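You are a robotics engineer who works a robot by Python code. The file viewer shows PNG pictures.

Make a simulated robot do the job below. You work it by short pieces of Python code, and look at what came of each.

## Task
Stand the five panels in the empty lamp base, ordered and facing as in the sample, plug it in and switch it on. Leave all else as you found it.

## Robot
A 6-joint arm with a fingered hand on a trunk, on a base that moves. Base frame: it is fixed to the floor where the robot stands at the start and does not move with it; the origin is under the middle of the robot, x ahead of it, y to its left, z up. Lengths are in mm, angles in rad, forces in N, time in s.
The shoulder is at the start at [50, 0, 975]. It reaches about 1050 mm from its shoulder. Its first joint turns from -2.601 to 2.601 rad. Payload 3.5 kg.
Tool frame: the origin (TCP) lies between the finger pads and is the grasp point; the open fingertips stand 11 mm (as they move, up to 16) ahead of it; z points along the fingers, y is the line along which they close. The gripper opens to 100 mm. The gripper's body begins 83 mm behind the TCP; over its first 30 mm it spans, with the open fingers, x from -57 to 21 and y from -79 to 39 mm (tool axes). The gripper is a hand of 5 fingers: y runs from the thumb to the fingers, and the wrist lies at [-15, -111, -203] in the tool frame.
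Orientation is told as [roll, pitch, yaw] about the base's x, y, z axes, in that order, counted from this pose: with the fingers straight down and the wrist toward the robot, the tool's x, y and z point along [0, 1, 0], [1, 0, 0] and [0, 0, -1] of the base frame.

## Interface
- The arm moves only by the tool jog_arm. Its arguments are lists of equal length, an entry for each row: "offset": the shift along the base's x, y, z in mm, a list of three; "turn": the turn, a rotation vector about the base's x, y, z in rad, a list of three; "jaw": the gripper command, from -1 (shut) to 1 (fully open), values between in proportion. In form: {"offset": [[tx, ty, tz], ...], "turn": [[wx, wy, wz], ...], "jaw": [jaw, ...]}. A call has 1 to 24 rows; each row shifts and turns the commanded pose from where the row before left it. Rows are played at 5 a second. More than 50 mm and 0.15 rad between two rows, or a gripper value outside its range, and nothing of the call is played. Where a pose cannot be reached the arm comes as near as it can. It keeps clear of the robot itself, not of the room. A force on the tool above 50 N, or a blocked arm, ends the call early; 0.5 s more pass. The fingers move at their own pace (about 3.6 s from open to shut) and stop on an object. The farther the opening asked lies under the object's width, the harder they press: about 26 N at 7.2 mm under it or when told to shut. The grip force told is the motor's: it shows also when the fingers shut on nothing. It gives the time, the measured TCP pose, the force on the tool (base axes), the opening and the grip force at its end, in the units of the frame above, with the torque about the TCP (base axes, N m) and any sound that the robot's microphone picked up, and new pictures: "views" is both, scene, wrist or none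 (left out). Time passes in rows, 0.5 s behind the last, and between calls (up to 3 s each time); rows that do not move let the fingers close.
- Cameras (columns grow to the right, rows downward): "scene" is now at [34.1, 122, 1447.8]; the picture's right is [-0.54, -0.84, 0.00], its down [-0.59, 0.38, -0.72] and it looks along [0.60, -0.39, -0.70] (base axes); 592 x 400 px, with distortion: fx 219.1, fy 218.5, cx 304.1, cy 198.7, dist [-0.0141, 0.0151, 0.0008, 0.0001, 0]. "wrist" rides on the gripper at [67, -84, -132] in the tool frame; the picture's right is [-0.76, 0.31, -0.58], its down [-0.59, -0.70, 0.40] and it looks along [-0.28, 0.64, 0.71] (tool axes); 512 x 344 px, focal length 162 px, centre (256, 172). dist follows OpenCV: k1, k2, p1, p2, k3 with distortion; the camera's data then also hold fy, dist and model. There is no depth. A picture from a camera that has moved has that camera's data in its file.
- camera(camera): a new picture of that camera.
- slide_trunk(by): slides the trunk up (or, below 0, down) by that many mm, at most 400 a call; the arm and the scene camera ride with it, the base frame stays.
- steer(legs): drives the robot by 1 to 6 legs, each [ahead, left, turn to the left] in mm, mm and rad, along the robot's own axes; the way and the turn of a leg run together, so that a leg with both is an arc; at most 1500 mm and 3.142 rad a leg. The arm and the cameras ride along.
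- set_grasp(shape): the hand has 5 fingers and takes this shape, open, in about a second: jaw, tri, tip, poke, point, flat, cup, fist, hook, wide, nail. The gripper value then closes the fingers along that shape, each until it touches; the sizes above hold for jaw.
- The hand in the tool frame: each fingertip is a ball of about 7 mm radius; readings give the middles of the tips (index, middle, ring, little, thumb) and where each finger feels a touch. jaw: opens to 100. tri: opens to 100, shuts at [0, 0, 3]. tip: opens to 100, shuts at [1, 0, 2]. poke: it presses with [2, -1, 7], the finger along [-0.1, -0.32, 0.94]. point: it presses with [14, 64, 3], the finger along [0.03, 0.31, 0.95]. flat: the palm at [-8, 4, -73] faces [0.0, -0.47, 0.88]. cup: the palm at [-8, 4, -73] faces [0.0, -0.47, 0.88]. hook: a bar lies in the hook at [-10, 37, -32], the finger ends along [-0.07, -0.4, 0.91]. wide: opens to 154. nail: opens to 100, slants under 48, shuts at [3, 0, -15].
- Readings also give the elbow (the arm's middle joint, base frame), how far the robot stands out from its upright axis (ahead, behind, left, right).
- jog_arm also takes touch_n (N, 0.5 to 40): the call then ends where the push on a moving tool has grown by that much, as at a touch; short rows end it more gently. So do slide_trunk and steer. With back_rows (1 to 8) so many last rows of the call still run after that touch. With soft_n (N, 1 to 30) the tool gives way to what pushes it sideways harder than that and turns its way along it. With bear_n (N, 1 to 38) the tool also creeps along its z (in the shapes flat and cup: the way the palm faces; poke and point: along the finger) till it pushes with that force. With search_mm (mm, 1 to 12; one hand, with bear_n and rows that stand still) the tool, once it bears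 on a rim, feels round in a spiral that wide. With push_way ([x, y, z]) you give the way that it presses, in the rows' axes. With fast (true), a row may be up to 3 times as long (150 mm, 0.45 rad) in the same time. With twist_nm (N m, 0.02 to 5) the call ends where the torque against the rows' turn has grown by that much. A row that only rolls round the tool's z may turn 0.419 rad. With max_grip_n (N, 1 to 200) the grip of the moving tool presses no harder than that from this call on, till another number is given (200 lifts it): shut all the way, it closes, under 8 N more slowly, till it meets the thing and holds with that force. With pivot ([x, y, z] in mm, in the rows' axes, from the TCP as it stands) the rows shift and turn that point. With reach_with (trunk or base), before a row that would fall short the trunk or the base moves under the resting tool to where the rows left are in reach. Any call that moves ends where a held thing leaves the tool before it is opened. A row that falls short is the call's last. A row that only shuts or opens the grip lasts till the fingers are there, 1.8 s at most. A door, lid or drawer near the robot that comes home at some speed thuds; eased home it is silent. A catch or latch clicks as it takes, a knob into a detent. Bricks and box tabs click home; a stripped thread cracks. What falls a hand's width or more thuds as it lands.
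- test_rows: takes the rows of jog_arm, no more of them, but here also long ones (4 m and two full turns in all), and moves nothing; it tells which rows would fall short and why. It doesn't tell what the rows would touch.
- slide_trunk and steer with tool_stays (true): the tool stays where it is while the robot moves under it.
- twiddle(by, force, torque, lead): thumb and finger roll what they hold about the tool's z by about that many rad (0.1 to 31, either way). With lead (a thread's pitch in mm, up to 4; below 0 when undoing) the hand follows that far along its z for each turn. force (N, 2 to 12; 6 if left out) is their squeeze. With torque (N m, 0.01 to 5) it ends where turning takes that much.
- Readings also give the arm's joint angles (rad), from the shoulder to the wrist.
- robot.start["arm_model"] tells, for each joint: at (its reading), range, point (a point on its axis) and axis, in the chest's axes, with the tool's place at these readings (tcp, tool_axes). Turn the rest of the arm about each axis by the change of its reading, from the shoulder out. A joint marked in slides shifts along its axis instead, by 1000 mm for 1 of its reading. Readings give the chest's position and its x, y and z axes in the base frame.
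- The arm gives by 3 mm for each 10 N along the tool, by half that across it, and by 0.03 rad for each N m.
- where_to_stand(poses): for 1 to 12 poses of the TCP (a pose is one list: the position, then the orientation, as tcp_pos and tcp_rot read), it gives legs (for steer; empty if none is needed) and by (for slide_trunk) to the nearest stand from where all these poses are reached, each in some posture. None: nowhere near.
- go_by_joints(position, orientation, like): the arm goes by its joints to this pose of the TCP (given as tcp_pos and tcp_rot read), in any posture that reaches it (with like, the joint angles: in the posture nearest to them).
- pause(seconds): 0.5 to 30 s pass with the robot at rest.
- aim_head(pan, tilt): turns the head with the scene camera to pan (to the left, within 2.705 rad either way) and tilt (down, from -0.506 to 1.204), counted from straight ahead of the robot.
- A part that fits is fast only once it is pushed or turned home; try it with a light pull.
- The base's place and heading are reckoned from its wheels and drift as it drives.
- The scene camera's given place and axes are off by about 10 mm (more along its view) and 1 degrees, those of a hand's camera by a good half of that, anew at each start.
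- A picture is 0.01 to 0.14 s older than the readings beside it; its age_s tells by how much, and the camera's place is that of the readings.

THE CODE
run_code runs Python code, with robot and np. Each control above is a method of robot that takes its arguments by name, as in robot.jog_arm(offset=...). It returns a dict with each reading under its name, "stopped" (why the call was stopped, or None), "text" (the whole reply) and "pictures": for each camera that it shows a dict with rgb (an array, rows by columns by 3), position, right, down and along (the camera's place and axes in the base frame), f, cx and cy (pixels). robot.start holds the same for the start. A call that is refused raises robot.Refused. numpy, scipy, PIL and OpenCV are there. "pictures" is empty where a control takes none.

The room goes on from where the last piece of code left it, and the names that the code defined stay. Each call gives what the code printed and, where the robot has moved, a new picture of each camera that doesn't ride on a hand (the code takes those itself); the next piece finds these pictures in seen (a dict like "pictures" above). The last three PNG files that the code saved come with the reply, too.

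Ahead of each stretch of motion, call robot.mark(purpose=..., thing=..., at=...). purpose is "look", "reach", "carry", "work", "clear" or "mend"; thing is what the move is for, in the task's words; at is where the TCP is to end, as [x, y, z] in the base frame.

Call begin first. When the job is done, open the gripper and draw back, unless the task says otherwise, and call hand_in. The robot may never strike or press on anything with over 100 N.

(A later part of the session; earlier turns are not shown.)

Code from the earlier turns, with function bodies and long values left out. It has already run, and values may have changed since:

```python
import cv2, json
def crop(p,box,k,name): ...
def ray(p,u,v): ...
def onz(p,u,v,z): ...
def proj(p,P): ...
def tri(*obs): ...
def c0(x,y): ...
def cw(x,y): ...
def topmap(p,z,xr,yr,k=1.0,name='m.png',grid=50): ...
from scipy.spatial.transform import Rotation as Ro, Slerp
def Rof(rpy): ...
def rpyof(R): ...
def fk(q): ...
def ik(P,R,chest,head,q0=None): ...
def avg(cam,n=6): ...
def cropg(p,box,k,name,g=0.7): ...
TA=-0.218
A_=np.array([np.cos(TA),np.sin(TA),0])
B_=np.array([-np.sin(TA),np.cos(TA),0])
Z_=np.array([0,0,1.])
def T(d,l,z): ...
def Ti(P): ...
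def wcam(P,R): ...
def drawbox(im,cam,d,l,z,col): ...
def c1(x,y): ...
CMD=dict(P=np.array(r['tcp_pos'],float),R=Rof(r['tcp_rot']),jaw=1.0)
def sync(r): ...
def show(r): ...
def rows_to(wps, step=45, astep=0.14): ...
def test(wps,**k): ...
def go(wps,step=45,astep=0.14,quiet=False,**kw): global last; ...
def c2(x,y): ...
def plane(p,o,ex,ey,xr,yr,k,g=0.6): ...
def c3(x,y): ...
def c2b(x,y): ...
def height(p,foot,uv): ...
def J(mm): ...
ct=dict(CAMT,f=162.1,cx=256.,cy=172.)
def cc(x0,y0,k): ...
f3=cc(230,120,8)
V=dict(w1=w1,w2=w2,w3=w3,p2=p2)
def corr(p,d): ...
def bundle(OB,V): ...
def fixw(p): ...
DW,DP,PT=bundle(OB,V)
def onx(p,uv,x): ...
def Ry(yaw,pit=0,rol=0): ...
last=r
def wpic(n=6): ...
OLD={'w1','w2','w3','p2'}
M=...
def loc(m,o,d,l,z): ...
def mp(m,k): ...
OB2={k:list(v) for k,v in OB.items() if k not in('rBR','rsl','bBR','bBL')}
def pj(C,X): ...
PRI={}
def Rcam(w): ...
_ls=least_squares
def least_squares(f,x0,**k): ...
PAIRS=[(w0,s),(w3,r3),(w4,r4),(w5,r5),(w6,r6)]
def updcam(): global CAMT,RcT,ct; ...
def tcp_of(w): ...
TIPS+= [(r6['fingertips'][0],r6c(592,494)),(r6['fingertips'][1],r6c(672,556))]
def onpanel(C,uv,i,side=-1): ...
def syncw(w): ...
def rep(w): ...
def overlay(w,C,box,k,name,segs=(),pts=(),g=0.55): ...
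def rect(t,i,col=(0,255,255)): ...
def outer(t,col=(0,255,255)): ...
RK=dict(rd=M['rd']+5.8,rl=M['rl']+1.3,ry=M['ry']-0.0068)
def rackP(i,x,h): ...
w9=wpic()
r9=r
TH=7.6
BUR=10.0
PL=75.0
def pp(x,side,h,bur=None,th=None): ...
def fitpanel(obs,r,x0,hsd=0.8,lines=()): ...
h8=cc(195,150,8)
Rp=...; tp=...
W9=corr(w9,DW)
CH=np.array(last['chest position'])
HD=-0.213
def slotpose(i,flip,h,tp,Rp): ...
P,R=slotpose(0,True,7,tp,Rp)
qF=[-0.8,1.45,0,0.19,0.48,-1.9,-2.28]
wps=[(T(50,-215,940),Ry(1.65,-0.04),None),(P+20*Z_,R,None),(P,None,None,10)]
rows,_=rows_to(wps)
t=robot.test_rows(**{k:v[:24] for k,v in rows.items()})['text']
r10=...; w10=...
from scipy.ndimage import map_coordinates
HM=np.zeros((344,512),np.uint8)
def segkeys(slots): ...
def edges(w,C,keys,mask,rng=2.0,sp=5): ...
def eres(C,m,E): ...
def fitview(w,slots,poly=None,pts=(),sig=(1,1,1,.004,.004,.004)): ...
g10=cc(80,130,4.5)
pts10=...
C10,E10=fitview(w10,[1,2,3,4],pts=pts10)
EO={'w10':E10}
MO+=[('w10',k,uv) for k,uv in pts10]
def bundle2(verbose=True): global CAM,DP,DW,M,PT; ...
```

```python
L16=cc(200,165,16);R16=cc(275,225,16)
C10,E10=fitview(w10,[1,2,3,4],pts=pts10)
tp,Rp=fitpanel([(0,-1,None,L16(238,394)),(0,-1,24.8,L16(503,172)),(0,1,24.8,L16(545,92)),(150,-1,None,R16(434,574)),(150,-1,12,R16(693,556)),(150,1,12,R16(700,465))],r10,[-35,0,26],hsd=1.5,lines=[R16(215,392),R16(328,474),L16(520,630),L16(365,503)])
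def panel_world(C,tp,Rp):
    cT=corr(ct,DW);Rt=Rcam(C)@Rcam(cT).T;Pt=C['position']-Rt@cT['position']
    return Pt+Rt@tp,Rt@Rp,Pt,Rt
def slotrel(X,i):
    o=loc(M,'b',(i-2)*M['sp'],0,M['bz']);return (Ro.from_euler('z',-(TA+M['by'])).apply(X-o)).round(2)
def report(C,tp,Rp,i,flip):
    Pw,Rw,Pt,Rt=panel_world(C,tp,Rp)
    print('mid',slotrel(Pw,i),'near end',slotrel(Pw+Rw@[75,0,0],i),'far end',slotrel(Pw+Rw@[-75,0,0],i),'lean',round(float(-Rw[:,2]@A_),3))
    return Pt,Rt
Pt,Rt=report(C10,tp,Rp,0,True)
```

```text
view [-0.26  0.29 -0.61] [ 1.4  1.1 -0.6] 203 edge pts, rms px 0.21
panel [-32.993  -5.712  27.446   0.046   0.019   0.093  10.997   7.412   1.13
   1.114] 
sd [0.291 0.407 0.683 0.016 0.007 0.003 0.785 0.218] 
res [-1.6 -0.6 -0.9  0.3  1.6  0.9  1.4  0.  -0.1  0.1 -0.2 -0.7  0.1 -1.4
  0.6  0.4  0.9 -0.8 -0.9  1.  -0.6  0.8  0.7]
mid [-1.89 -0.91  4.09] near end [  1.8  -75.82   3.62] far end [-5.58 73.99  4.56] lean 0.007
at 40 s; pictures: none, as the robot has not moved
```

```python
def aligned(C,tp,Rp,i,flip,h):
    Pw,Rw,Pt,Rt=panel_world(C,tp,Rp)
    P,R=slotpose(i,flip,h,tp,Rp)
    return CMD['P']+(P-Pt),R@Rt.T@CMD['R']
P,R=aligned(C10,tp,Rp,0,True,2.0)
r=go([(P,R,None)],astep=0.03);print(r['fingertips'])
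w11=wpic();rep(w11);PAIRS.append((w11,r));r11=r
C11,E11=fitview(w11,[1,2,3,4])
def ends(w,C,tp,Rp,i,hl,hr,g=0.4,draw=False,half=25):
    Pw,Rw,Pt,Rt=panel_world(C,tp,Rp);out=[]
    for x,h,nm in((0,hl,'a.png'),(150,hr,'b.png')):
        c=(pj(C,Pw+Rw@pp(x,-1,None))+pj(C,Pw+Rw@pp(x,0,h)))/2;b=np.r_[c.round()-half,c.round()+half].astype(int)
        k=800//(2*half)
        overlay(w,C,tuple(b),k,nm,rect('S',i) if draw else [],[Pw+Rw@pp(x,-1,None),Pw+Rw@pp(x,-1,h),Pw+Rw@pp(x,1,h)],g);out.append(cc(b[0],b[1],k))
    return out
BUR=11.0;TH=7.4
Lc,Rc=ends(w11,C11,tp,Rp,0,25.9,13.1);report(C11,tp,Rp,0,True);
```

```text
{'stopped': None, 'time_s': 40.9, 'tcp_pos': [579.0, -63.3, 898.9], 'tcp_rot': [-0.023, -0.04, 3.026], 'wrist_force': [0.7, 0.2, -1.0], 'wrist_torque': [0.01, 0.03, 0.01], 'finger_gap': 4.1, 'finger_force': 12.4, 'touch': [[9.0, 3.3, 2.5], [-9.7, 1.5, 4.5], None, None, [0.0, -5.8, 2.2]], 'joint angles': [-0.794, 1.407, 0.0, 0.204, 0.464, -1.916, -2.409], "joints allow a turn about the tool's z of": [4.887, -0.349]}
table [  66.3 -350.2  898.9]
[[8.7, 8.6, 1.6], [-9.7, 6.2, 3.9], [-22.4, -19.0, -55.5], [-32.4, -16.3, -63.3], [-0.1, -10.9, 1.8]]
tcp [  64.6 -351.9  898.6] rpy [-0.0238, -0.0388, 3.2436]
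view [0.7  0.55 0.28] [ 3.8  0.3 -0.5] 192 edge pts, rms px 0.19
mid [-0.04 -0.09  2.48] near end [ -0.16 -75.09   2.26] far end [ 0.08 74.91  2.69] lean -0.003
at 41 s; pictures: scene, a.png, b.png
```

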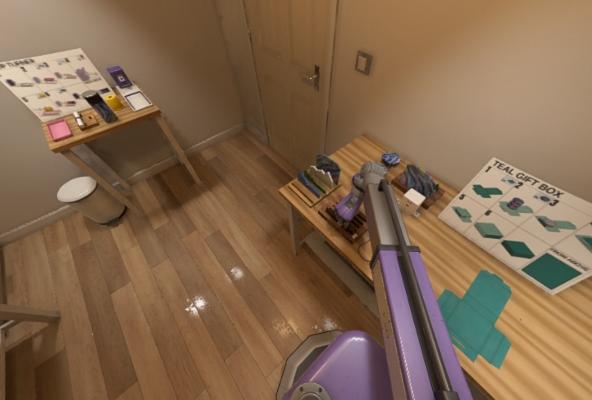

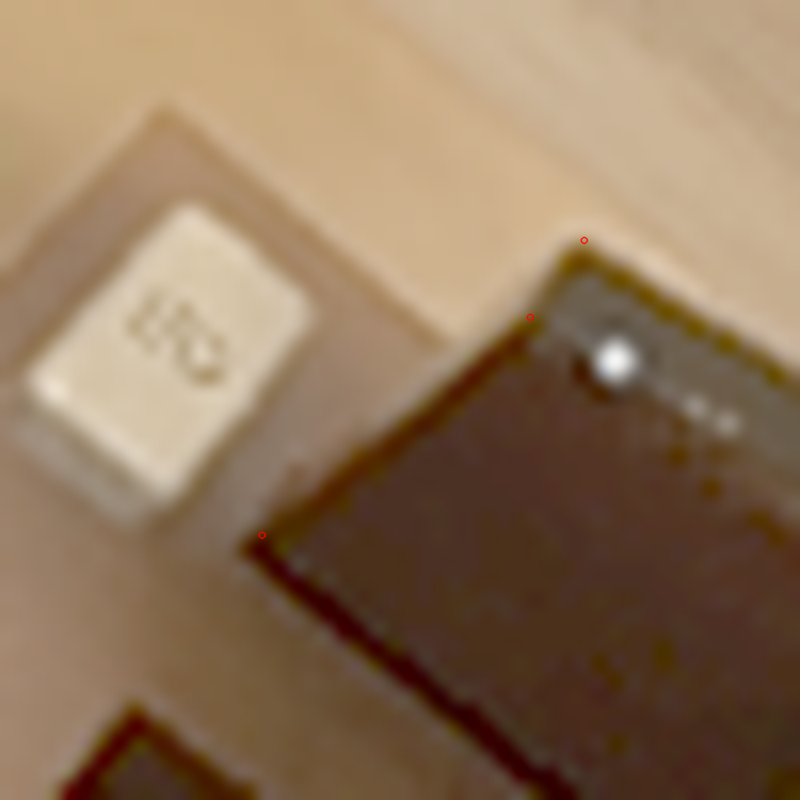

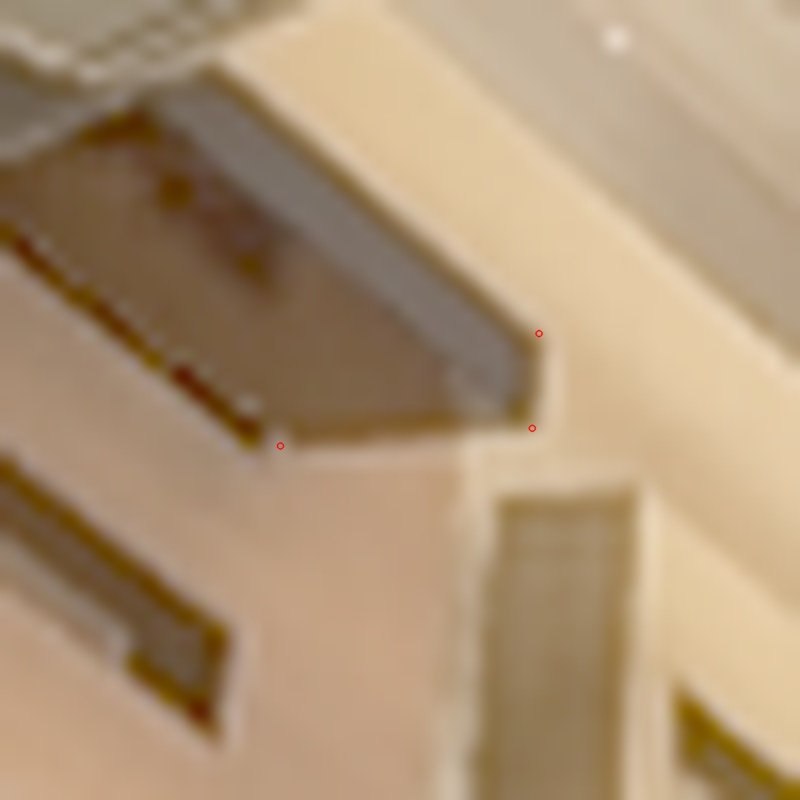

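```python
r=go([(CMD['P']-6*Z_,None,None,2)],touch_n=3);print(r['fingertips'])
w12=wpic();rep(w12)
C12,_=fitview(w12,[1,2,3,4]);ends(w12,C12,tp,Rp,0,25.9,13.1);report(C12,tp,Rp,0,True);
```

```text
{'stopped': "stopped in row 3: the force on the tool changed by as much as was asked; the commanded pose now lies on the row's line, as far along as the tool got", 'time_s': 42.3, 'tcp_pos': [578.1, -64.3, 895.0], 'tcp_rot': [-0.025, -0.04, 3.026], 'wrist_force': [0.7, 1.6, 0.4], 'wrist_torque': [0.0, 0.01, -0.01], 'finger_gap': 4.1, 'finger_force': 12.2, 'touch': [[8.2, 3.1, 1.8], [-9.6, 0.6, 4.4], None, None, [-1.3, -5.7, 1.3]], 'joint angles': [-0.794, 1.4, 0.0, 0.206, 0.464, -1.911, -2.412], "joints allow a turn about the tool's z of": [4.887, -0.349], 'stopped in row 3': "the force on the tool changed by as much as was asked; the commanded pose now lies on the row's line, as far along as the tool got"}
table [  65.7 -351.4  895. ]
[[8.7, 8.6, 1.6], [-9.7, 6.2, 3.9], [-22.4, -19.0, -55.5], [-32.4, -16.3, -63.3], [-0.1, -10.9, 1.8]]
tcp [  65.3 -351.8  894.2] rpy [-0.0234, -0.0395, 3.2418]
view [0.68 0.21 0.91] [ 3.2  1.2 -1.9] 192 edge pts, rms px 0.19
mid [ 0.02  0.09 -2.05] near end [ -0.22 -74.91  -2.36] far end [ 0.25 75.09 -1.75] lean -0.002
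at 42 s; pictures: scene, a.png, b.png
```

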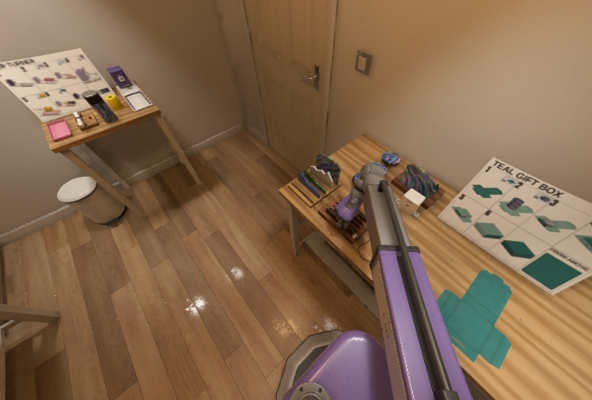

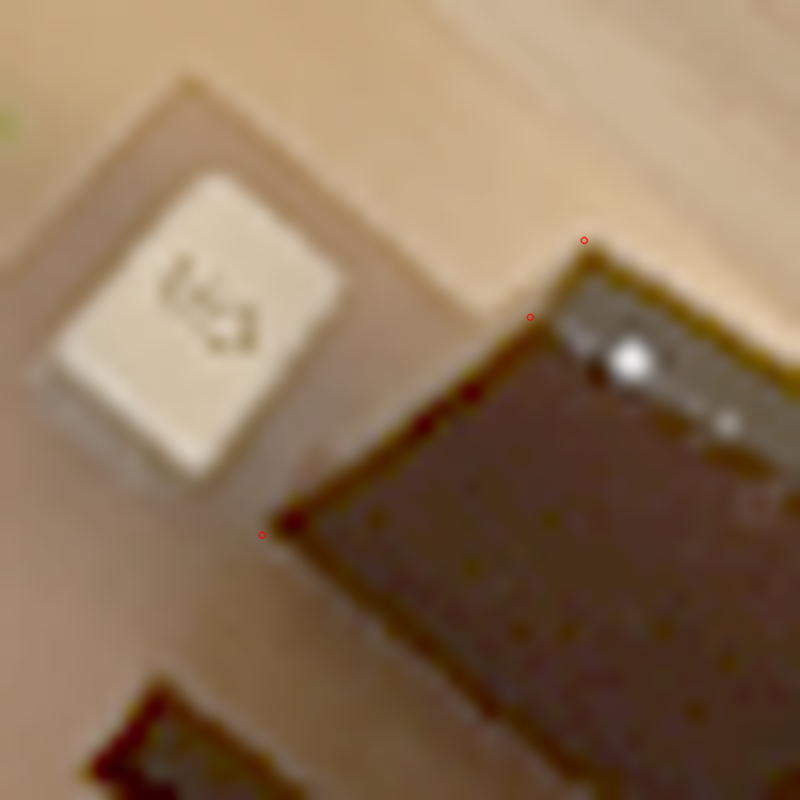

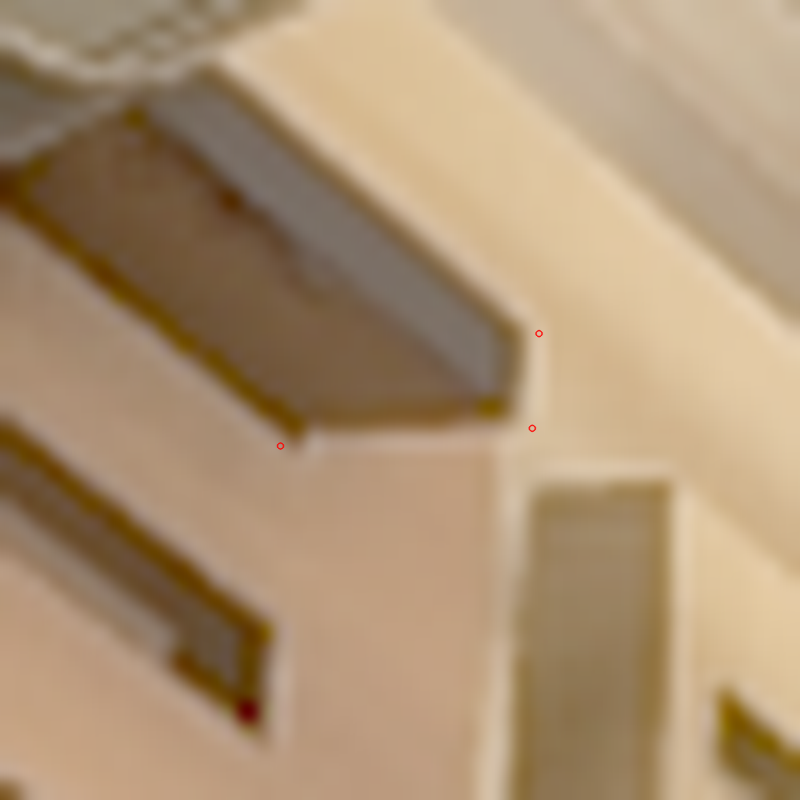

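```python
r12=last
Lc,Rc=ends(w12,C12,tp,Rp,0,25.9,13.1,draw=True)
tp2,Rp2=fitpanel([(0,-1,None,Lc(268,526)),(0,-1,25.9,Lc(540,318)),(0,1,25.9,Lc(590,242)),(150,-1,13.1,Rc(512,420)),(150,1,13.1,Rc(524,328))],r12,tp,hsd=0.5)
report(C12,tp2,Rp2,0,True)
overlay(w12,C12,(185,170,245,230),14,'c.png',rect('S',0)+rect('S',1)+rect('S',2),[],0.4)
```

```text
panel [-32.566  -5.303  27.215   0.031   0.037   0.086  10.644   7.304  -0.016
  -0.073] 
sd [0.276 0.542 0.92  0.021 0.006 0.003 0.847 0.22 ] 
res [-0.4 -0.2 -0.3  0.3  0.5 -0.1  0.5  0.2 -0.4 -0.   0.7 -0.8 -0.4 -0.4
 -0.3 -0.  -0.1]
mid [-0.34 -0.38 -1.82] near end [  0.01 -75.37  -0.72] far end [-0.7  74.61 -2.91] lean 0.012
at 42 s; pictures: a.png, b.png, c.png
```

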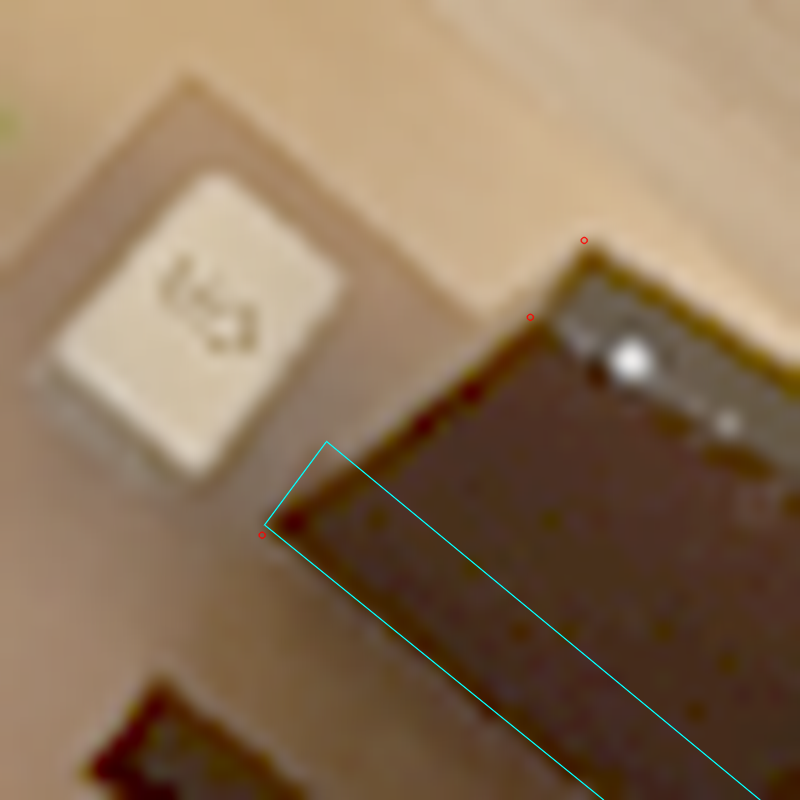

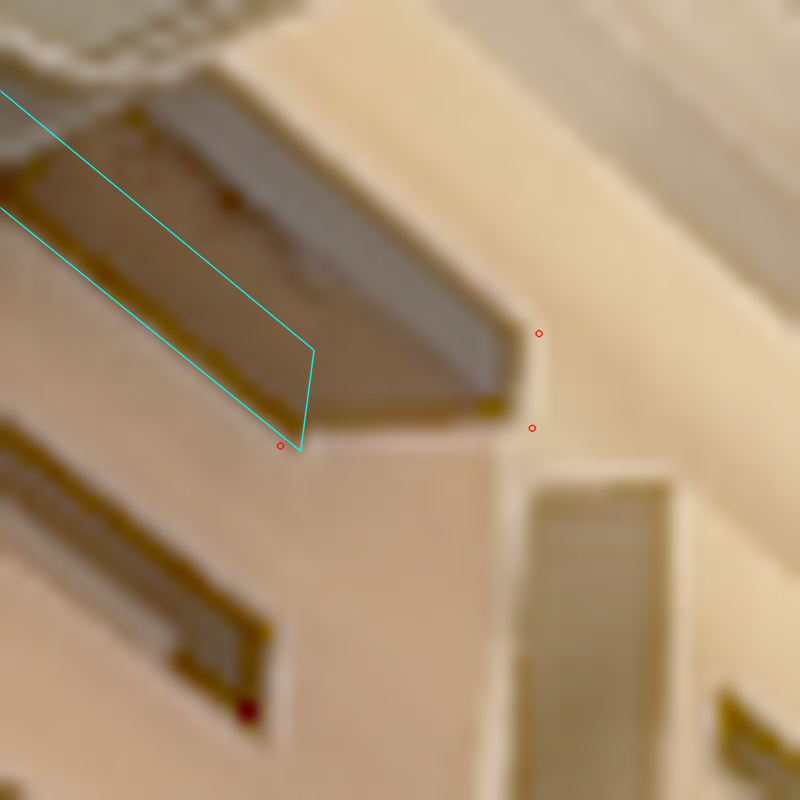

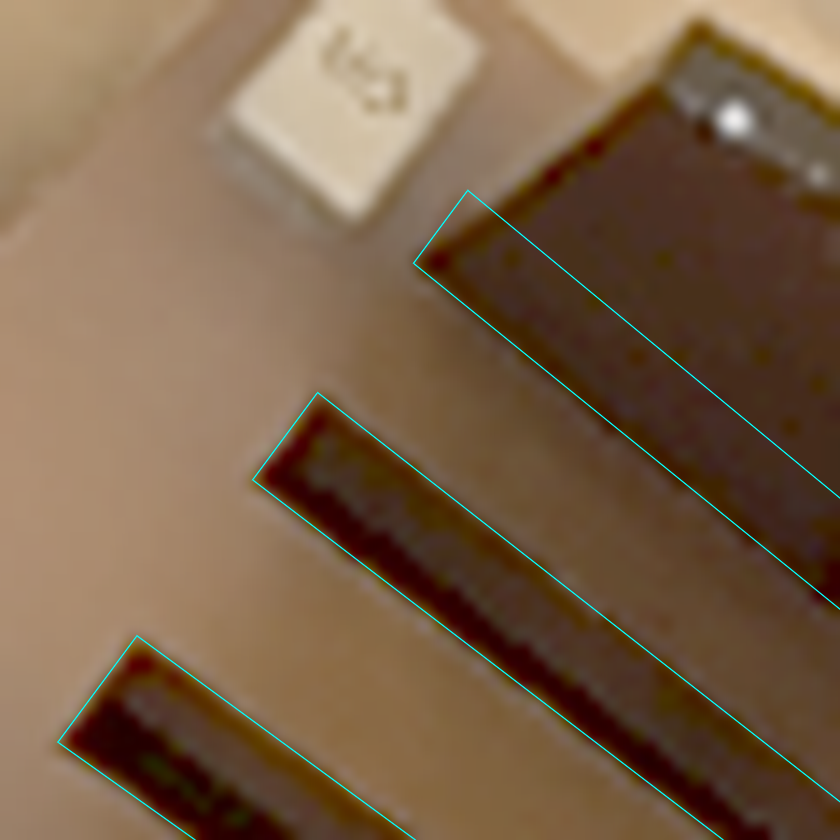

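```python
syncw(w12)
r=go([(CMD['P']+1.0*B_,None,None),(CMD['P']+1.0*B_-8*Z_,None,None,1.6)],touch_n=5);print(r['fingertips'])
w13=wpic();rep(w13);r13=r
C13,_=fitview(w13,[1,2,3,4]);Lc,Rc=ends(w13,C13,tp2,Rp2,0,25.6,12.8);report(C13,tp2,Rp2,0,True);
```

```text
{'stopped': "stopped in row 6: the force on the tool changed by as much as was asked; the commanded pose now lies on the row's line, as far along as the tool got", 'time_s': 44.0, 'tcp_pos': [579.1, -62.6, 892.0], 'tcp_rot': [-0.025, -0.04, 3.026], 'wrist_force': [-1.0, 0.7, -0.1], 'wrist_torque': [-0.03, -0.02, -0.01], 'finger_gap': 4.1, 'finger_force': 12.1, 'touch': [[8.4, 2.4, 1.5], [-9.9, 1.5, 3.5], None, None, [-1.1, -6.7, 3.0]], 'joint angles': [-0.794, 1.395, 0.0, 0.206, 0.463, -1.906, -2.414], "joints allow a turn about the tool's z of": [5.061, -0.349], 'stopped in row 6': "the force on the tool changed by as much as was asked; the commanded pose now lies on the row's line, as far along as the tool got"}
table [  66.3 -349.5  892. ]
[[8.7, 8.6, 1.6], [-9.7, 6.2, 3.9], [-22.4, -19.0, -55.5], [-32.4, -16.3, -63.3], [-0.1, -10.9, 1.8]]
tcp [  64.1 -350.6  890.2] rpy [-0.0249, -0.0399, 3.2442]
view [-0.1   0.2  -0.46] [1.8 0.6 0.9] 197 edge pts, rms px 0.22
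mid [-0.03 -0.08 -5.52] near end [  0.31 -75.07  -4.4 ] far end [-0.38 74.91 -6.65] lean 0.011
at 44 s; pictures: scene, a.png, b.png
```

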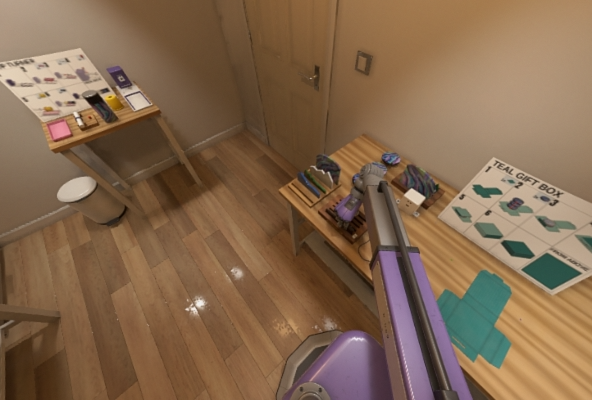

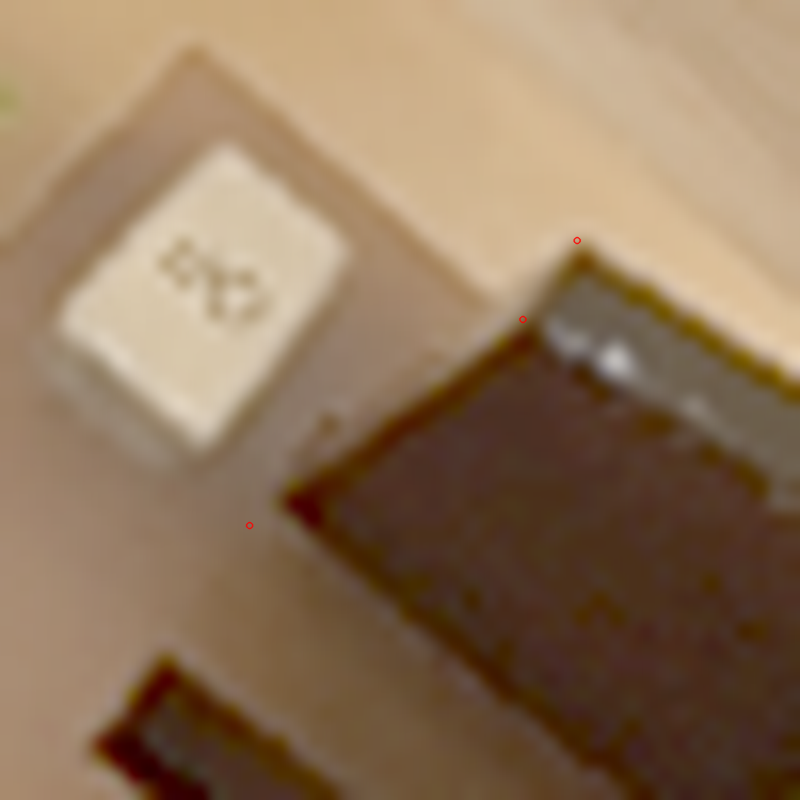

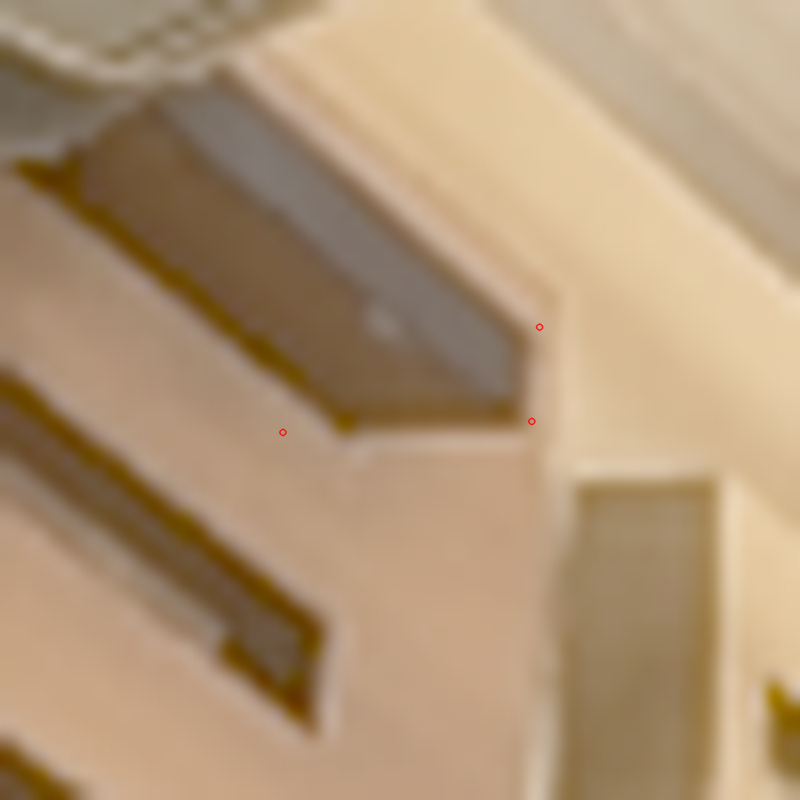

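```python
syncw(w13)
tp3,Rp3=fitpanel([(0,-1,25.6,Lc(530,325)),(0,1,25.6,Lc(583,246)),(150,-1,12.8,Rc(522,427)),(150,1,12.8,Rc(531,338))],r13,tp,hsd=0.3)
report(C13,tp3,Rp3,0,True)
P,R=aligned(C13,tp3,Rp3,0,True,-11);print(Ti(P)-Ti(CMD['P']),Ro.from_matrix(R@CMD['R'].T).as_rotvec())
R=Ro.from_rotvec(0.018*A_).as_matrix()@CMD['R']
r=go([(CMD['P']-6*Z_-0.4*B_,R,None,1.5),(None,None,None),(None,None,None)],touch_n=9);print(r['fingertips'])
w14=wpic();rep(w14);r14=r
C14,_=fitview(w14,[1,2,3,4]);Lc,Rc=ends(w14,C14,tp3,Rp3,0,25.6,12.8);report(C14,tp3,Rp3,0,True);
```

```text
panel [-32.618  -5.934  27.548   0.039   0.046   0.086  11.      7.435   0.001
  -0.001] 
sd [0.368 1.373 1.186 0.057 0.005 0.004 1.    0.235] 
res [-0.1  0.   0.1 -0.   0.2  0.6 -0.2 -0.6  0.   1.3 -1.2  0.   0.1  0.
 -0. ]
mid [ 0.58  0.03 -5.88] near end [  0.91 -74.94  -4.08] far end [ 0.24 75.01 -7.68] lean 0.002
[-0.8 -0.7 -5.9] [ 0.023 -0.007 -0.004]
{'stopped': None, 'time_s': 46.0, 'tcp_pos': [578.0, -62.7, 884.8], 'tcp_rot': [-0.035, -0.04, 3.026], 'wrist_force': [-0.7, -0.3, -0.2], 'mean force': [-0.17, 0.37, -0.54], 'wrist_torque': [-0.01, 0.02, -0.02], 'finger_gap': 4.1, 'finger_force': 12.1, 'touch': [[7.8, 3.4, 1.9], [-9.5, 1.9, 3.7], None, None, [0.0, -6.2, 1.7]], 'joint angles': [-0.792, 1.386, 0.0, 0.206, 0.468, -1.894, -2.426], "joints allow a turn about the tool's z of": [5.061, -0.524]}
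table [  65.2 -349.9  884.8]
[[8.7, 8.6, 1.6], [-9.7, 6.2, 3.9], [-22.4, -19.0, -55.5], [-32.4, -16.3, -63.3], [-0.1, -10.9, 1.8]]
tcp [  62.8 -352.3  884.9] rpy [-0.0367, -0.0405, 3.2442]
view [ 0.26  2.04 -0.03] [ 0.8 -0.8  0.1] 191 edge pts, rms px 0.23
mid [  0.17   0.19 -11.82] near end [  0.51 -74.8  -10.9 ] far end [ -0.16  75.18 -12.74] lean 0.002
at 46 s; pictures: scene, a.png, b.png
```

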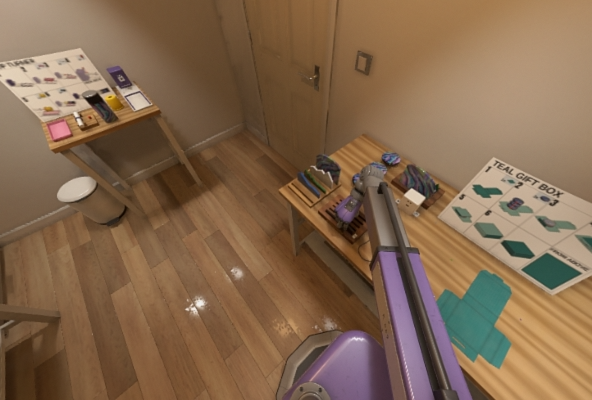

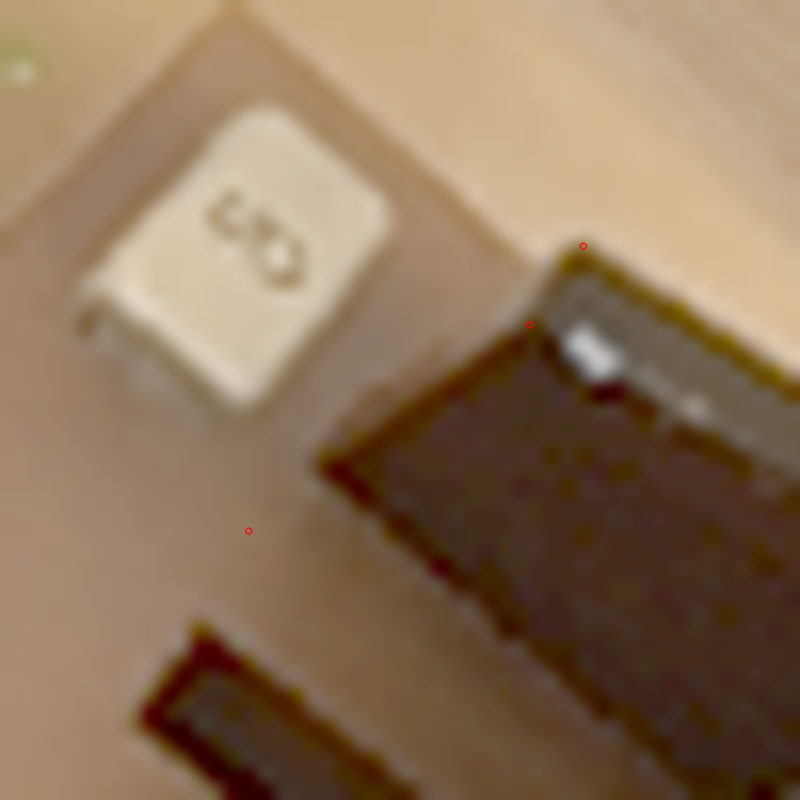

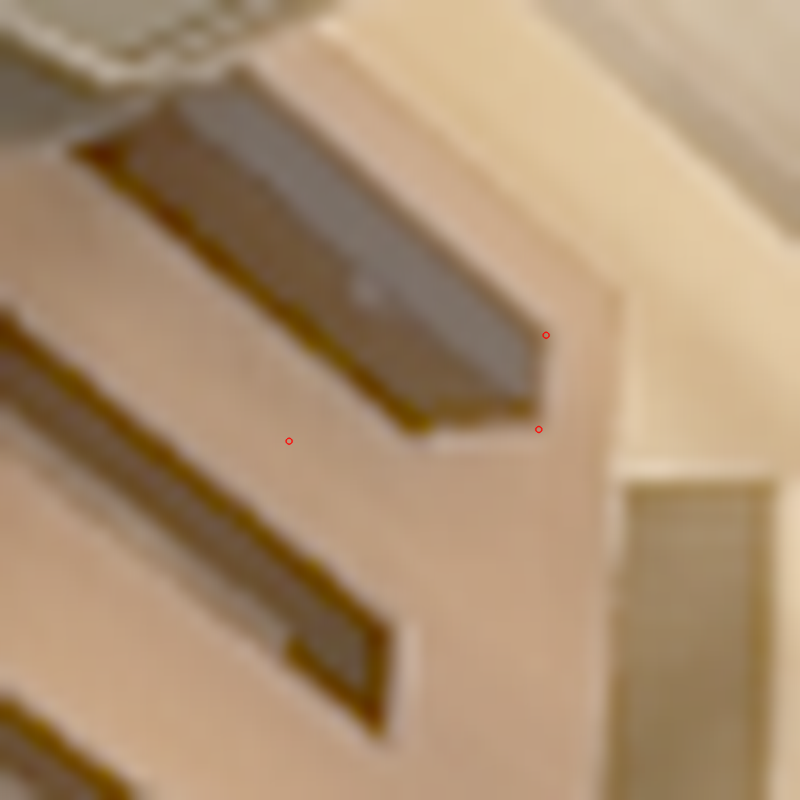

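```python
r=go([(CMD['P']-1.8*Z_,None,None,1.8),(None,None,None),(None,None,None),(None,None,None)])
w15=wpic();C15,_=fitview(w15,[1,2,3,4]);Lc,Rc=ends(w15,C15,tp3,Rp3,0,25.6,12.8);report(C15,tp3,Rp3,0,True);
if r['mean force'][2]>1.0:
    robot.mark(purpose='clear',thing='black panel',at=(CMD['P']+70*Z_).round().tolist())
    r=go([(None,None,J(20)),(CMD['P']+25*Z_,None,None,13),(CMD['P']+70*Z_+20*B_,Ry(2.9),J(30),25)])
    w16=wpic();PAIRS.append((w16,r));cropg(w16,(100,130,340,344),4.5,'c.png',0.55)
```

```text
{'stopped': None, 'time_s': 46.8, 'tcp_pos': [578.9, -62.8, 883.5], 'tcp_rot': [-0.035, -0.04, 3.026], 'wrist_force': [0.7, -1.0, 2.8], 'mean force': [0.4, -0.43, 1.83], 'wrist_torque': [-0.03, 0.0, 0.01], 'finger_gap': 4.2, 'finger_force': 12.2, 'touch': [[8.4, 2.7, 2.4], [-9.7, 0.6, 4.0], None, None, [-1.6, -5.8, 2.3]], 'joint angles': [-0.792, 1.384, 0.0, 0.206, 0.468, -1.892, -2.426], "joints allow a turn about the tool's z of": [5.061, -0.524]}
table [  66.1 -349.8  883.5]
view [0.88 0.9  1.  ] [3.6 1.  0.9] 195 edge pts, rms px 0.21
mid [ -0.15   0.25 -12.34] near end [  0.18 -74.74 -11.4 ] far end [ -0.48  75.25 -13.29] lean 0.002
{'stopped': None, 'time_s': 49.5, 'tcp_pos': [581.1, -43.2, 954.3], 'tcp_rot': [0.005, 0.0, 2.684], 'wrist_force': [0.8, 0.1, -0.4], 'wrist_torque': [0.01, 0.0, 0.01], 'finger_gap': 29.5, 'finger_force': 0.1, 'joint angles': [-0.789, 1.491, 0.0, 0.185, 0.562, -1.819, -2.058], "joints allow a turn about the tool's z of": [4.363, -0.349]}
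table [  64.  -330.2  954.3]
at 50 s; pictures: scene, a.png, b.png, c.png
```

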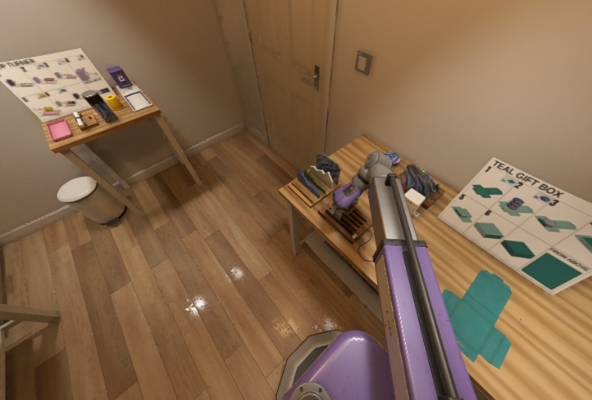

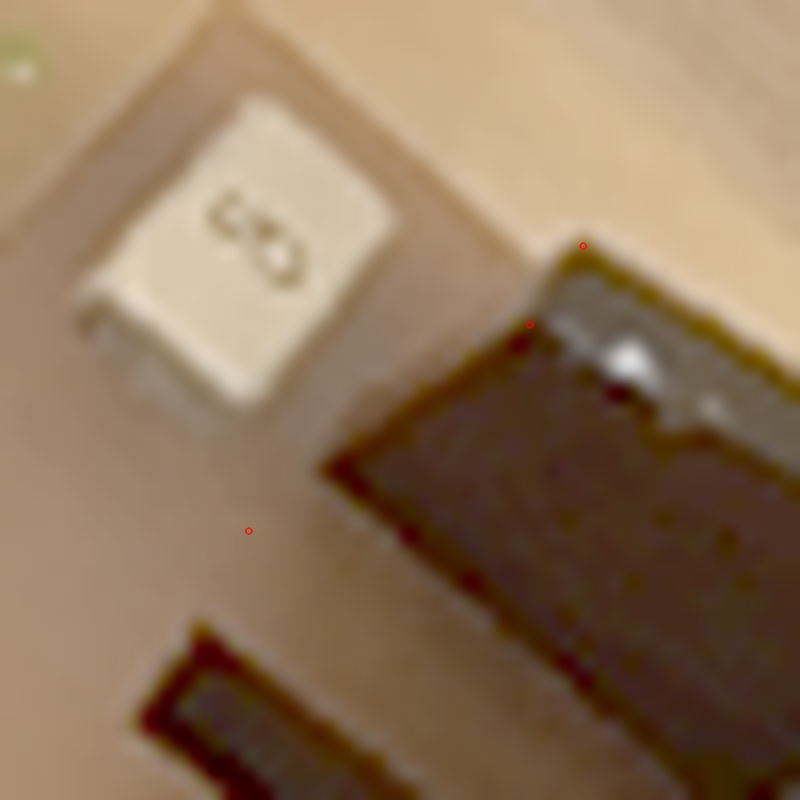

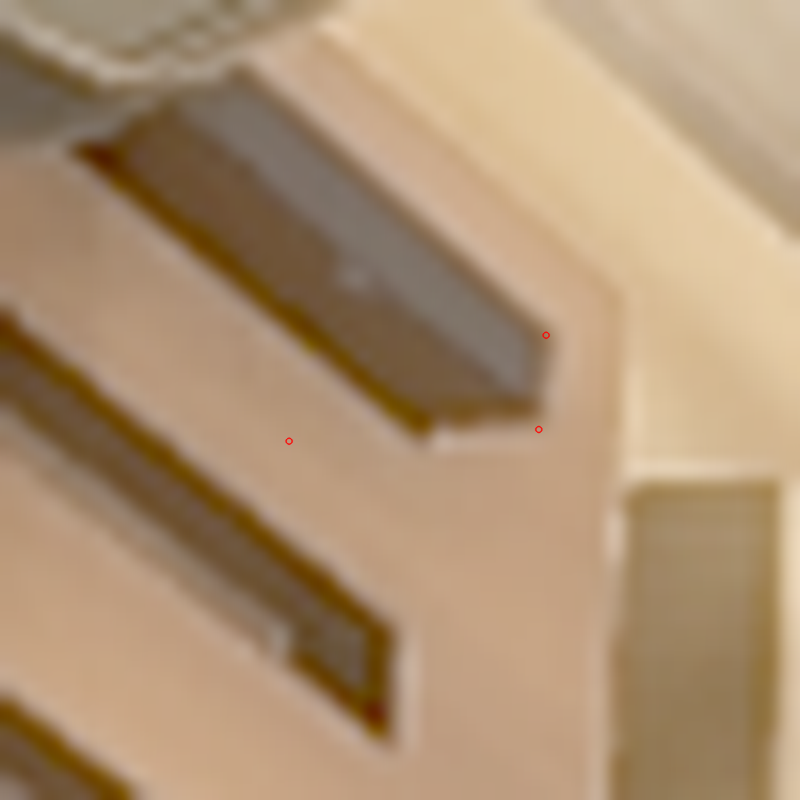

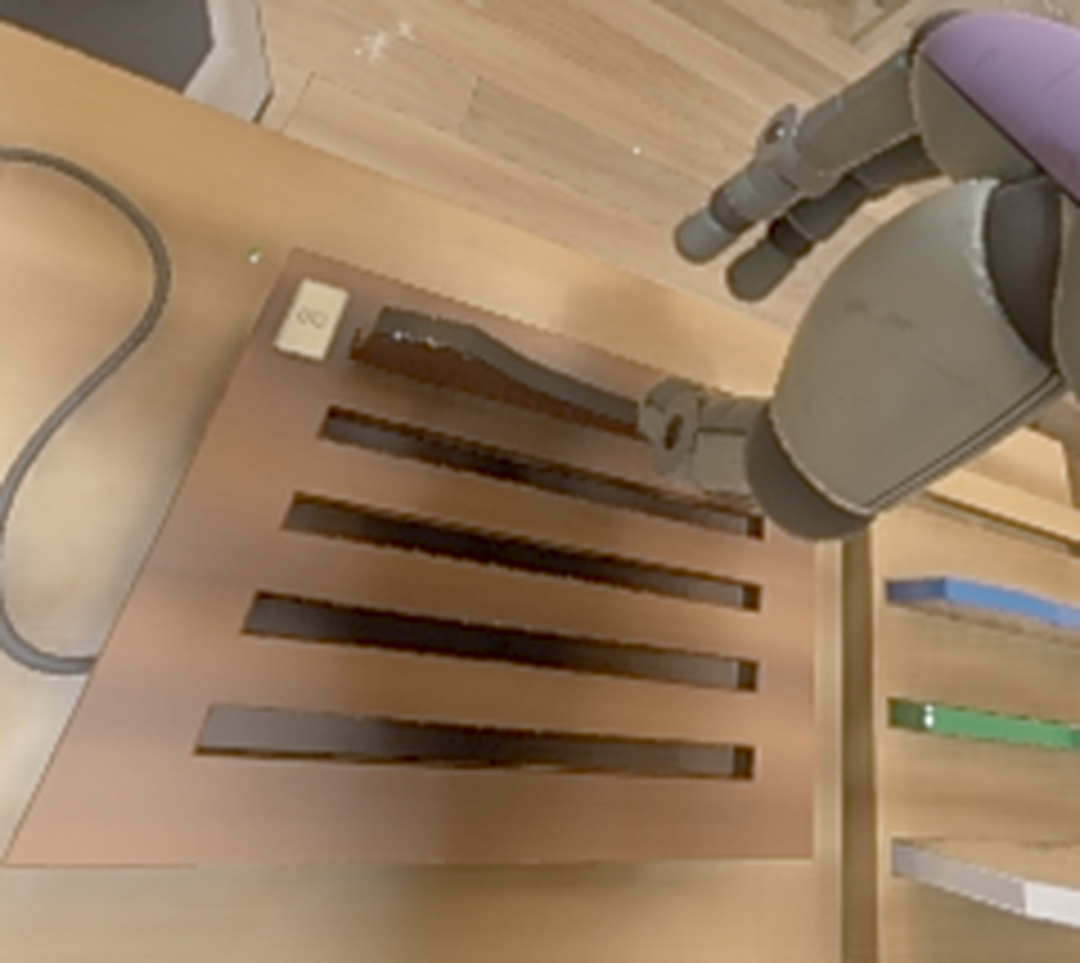

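```python
G=rackP(2,62,30)
robot.mark(purpose='reach',thing='green panel',at=G.round().tolist())
r=robot.set_grasp(shape='tip');print(r['fingertips'])
syncw(w16)
r=go([(G+62*Z_-8*B_,Ry(RK['ry']+0.05),J(15)),(G+45*Z_,Ry(RK['ry']),None,20)],astep=0.149);print(r['fingertips'])
w17=wpic();rep(w17);PAIRS.append((w17,r));r17=r;updcam()
def rrect(i,col=(0,255,255)):
    c=[loc(RK,'r',(i-2)*40+a*4.2,b*75.6,M['rz']) for a,b in((1,1),(1,-1),(-1,-1),(-1,1))];return [(c[j],c[(j+1)%4],col) for j in range(4)]
def router(col=(255,255,0)):
    c=[loc(RK,'r',a*100,b*82.7,M['rz']) for a,b in((1,1),(1,-1),(-1,-1),(-1,1))];return [(c[j],c[(j+1)%4],col) for j in range(4)]
P,R=tcp_of(w17)
overlay(w17,corr(w17,DW),(100,100,360,344),4.5,'a.png',sum([rrect(i) for i in range(5)],[])+router(),[P+R@t for t in r['fingertips']],0.55)
overlay(w17,corr(w17,DW),(230,120,350,260),8,'b.png',[],[P+R@t for t in r['fingertips']],0.45)
```

```text
[[1.0, 54.7, 0.2], [-9.1, -11.6, -29.9], [-23.4, -17.1, -41.7], [-32.8, -16.2, -49.1], [-0.3, -56.7, 3.3]]
{'stopped': None, 'time_s': 55.1, 'tcp_pos': [705.3, 185.2, 933.3], 'tcp_rot': [-0.005, 0.001, -0.213], 'wrist_force': [0.5, -0.3, 0.3], 'wrist_torque': [0.03, 0.0, 0.02], 'finger_gap': 13.9, 'finger_force': 0.1, 'joint angles': [-1.154, 1.478, 0.0, 0.305, -0.618, -1.251, 1.285], "joints allow a turn about the tool's z of": [0.175, -2.094]}
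table [135.9 -80.3 933.3]
[[1.2, 15.1, 2.6], [-8.2, -10.2, -31.8], [-23.5, -17.2, -41.1], [-32.8, -16.2, -49.1], [-0.1, -16.5, 2.5]]
tcp [136.8 -79.  934.6] rpy [-0.0052, 0.0005, 0.0042]
at 55 s; pictures: scene, a.png, b.png
```

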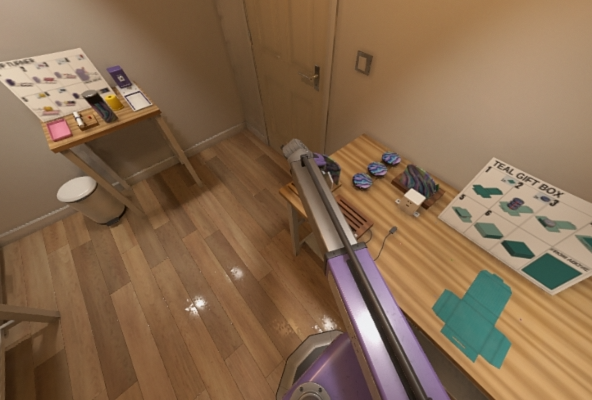

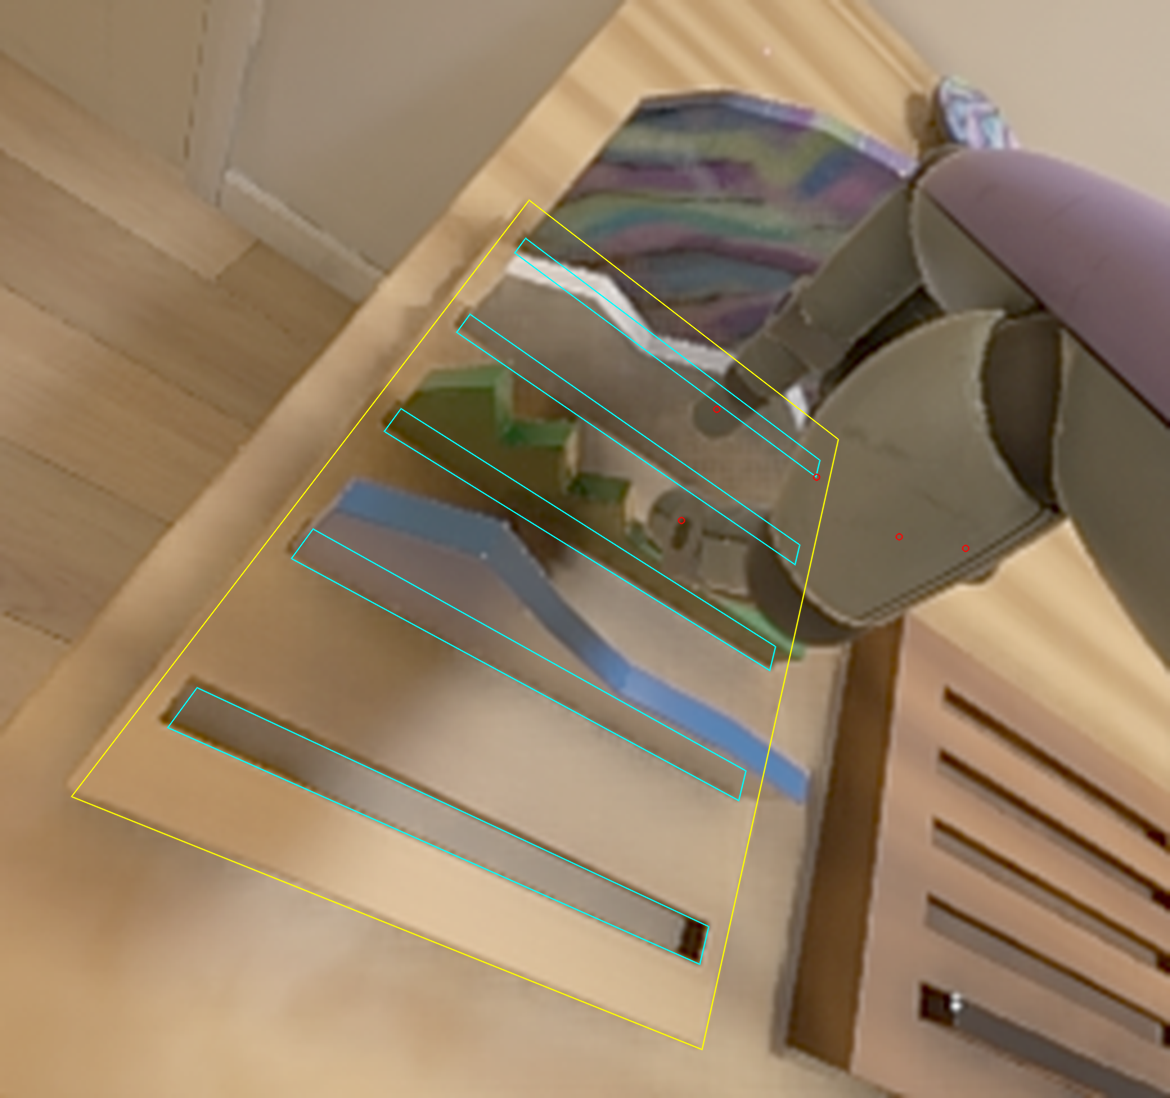

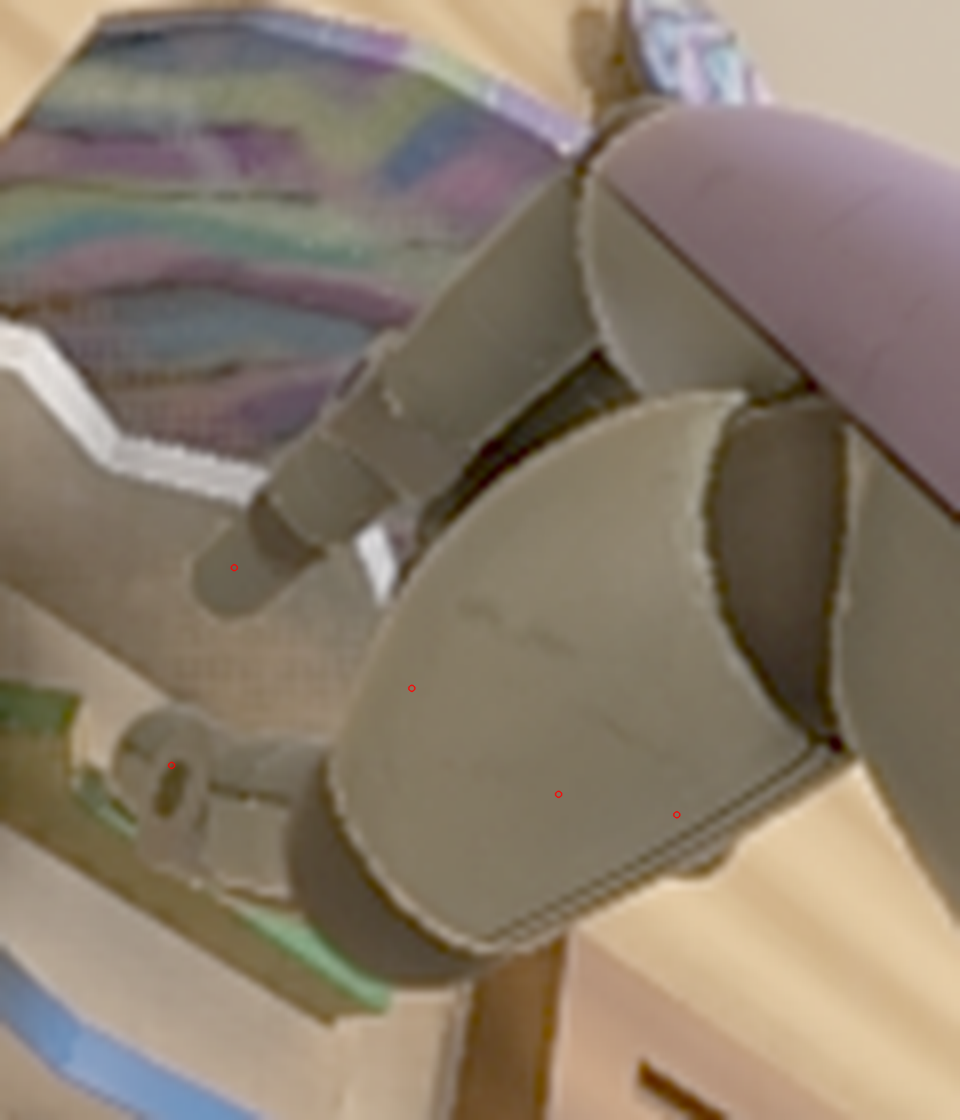

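```python
g17=cc(100,100,4.5);W17=corr(w17,DW)
def fitrack(C,obs):
    def f(v):
        m=dict(rd=v[0],rl=v[1],ry=v[2]);return np.ravel([pj(C,loc(m,'r',d,l,M['rz']))-uv for d,l,uv in obs])
    o=_ls(f,[RK['rd'],RK['rl'],RK['ry']]);print('rack',o.x,o.fun.round(1));RK.update(rd=o.x[0],rl=o.x[1],ry=o.x[2])
fitrack(W17,[(-84.3,76,g17(159,719)),(-75.7,76,g17(191,677)),(-75.7,-76,g17(710,922)),(-84.3,-76,g17(699,963)),(-100,82.7,g17(69,788)),(-100,-82.7,g17(703,1047)),(-4.3,76,g17(381,424))])
for n,f_,b_,h in [('green1',(491,386),(507,366),53.7),('green3',(607,498),(630,478),38.2),('blue',(485,556),(507,521),69.3),('white',(597,290),(613,274),52.6)]:
    print(n,Ti(onz(W17,*g17(*f_),M['rz']+h)),Ti(onz(W17,*g17(*b_),M['rz']+h)))
cT=corr(ct,DW)
for n,uv,xs in [('iDIP',(292,525),(2,3,4)),('iPIP',(395,420),(4,5.5,7)),('tIP',(192,812),(-3,0,3)),('tMCP',(385,865),(0,4,8))]:
    print(n,[onx(cT,f3(*uv),x) for x in xs])
```

```text
rack [136.713 -92.742   0.001] [ 0.8  0.2  0.4  0.5 -0.7  0.1 -0.4 -0.4 -0.2  0.  -1.  -0.4  0.   0.4]
green1 [132.9 -29.8 910.9] [139.9 -30.4 910.9]
green3 [133.1 -74.4 895.4] [142.  -78.2 895.4]
blue [ 93.1 -44.7 926.5] [101.2 -45.2 926.5]
white [177.5 -40.2 909.8] [186.  -41.8 909.8]
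iDIP [array([  2. ,  16.3, -11.1]), array([  3. ,  14.7, -12.9]), array([  4. ,  13.1, -14.8])]
iPIP [array([  4. ,  23.1, -31.8]), array([  5.5,  20.5, -34.1]), array([  7. ,  17.9, -36.5])]
tIP [array([ -3. , -22.3,  -1.3]), array([  0. , -25.2,  -6.9]), array([  3. , -28. , -12.4])]
tMCP [array([  0. , -38.5, -44.9]), array([  4. , -41.6, -50.1]), array([  8. , -44.6, -55.3])]
at 55 s; pictures: none, as the robot has not moved
```

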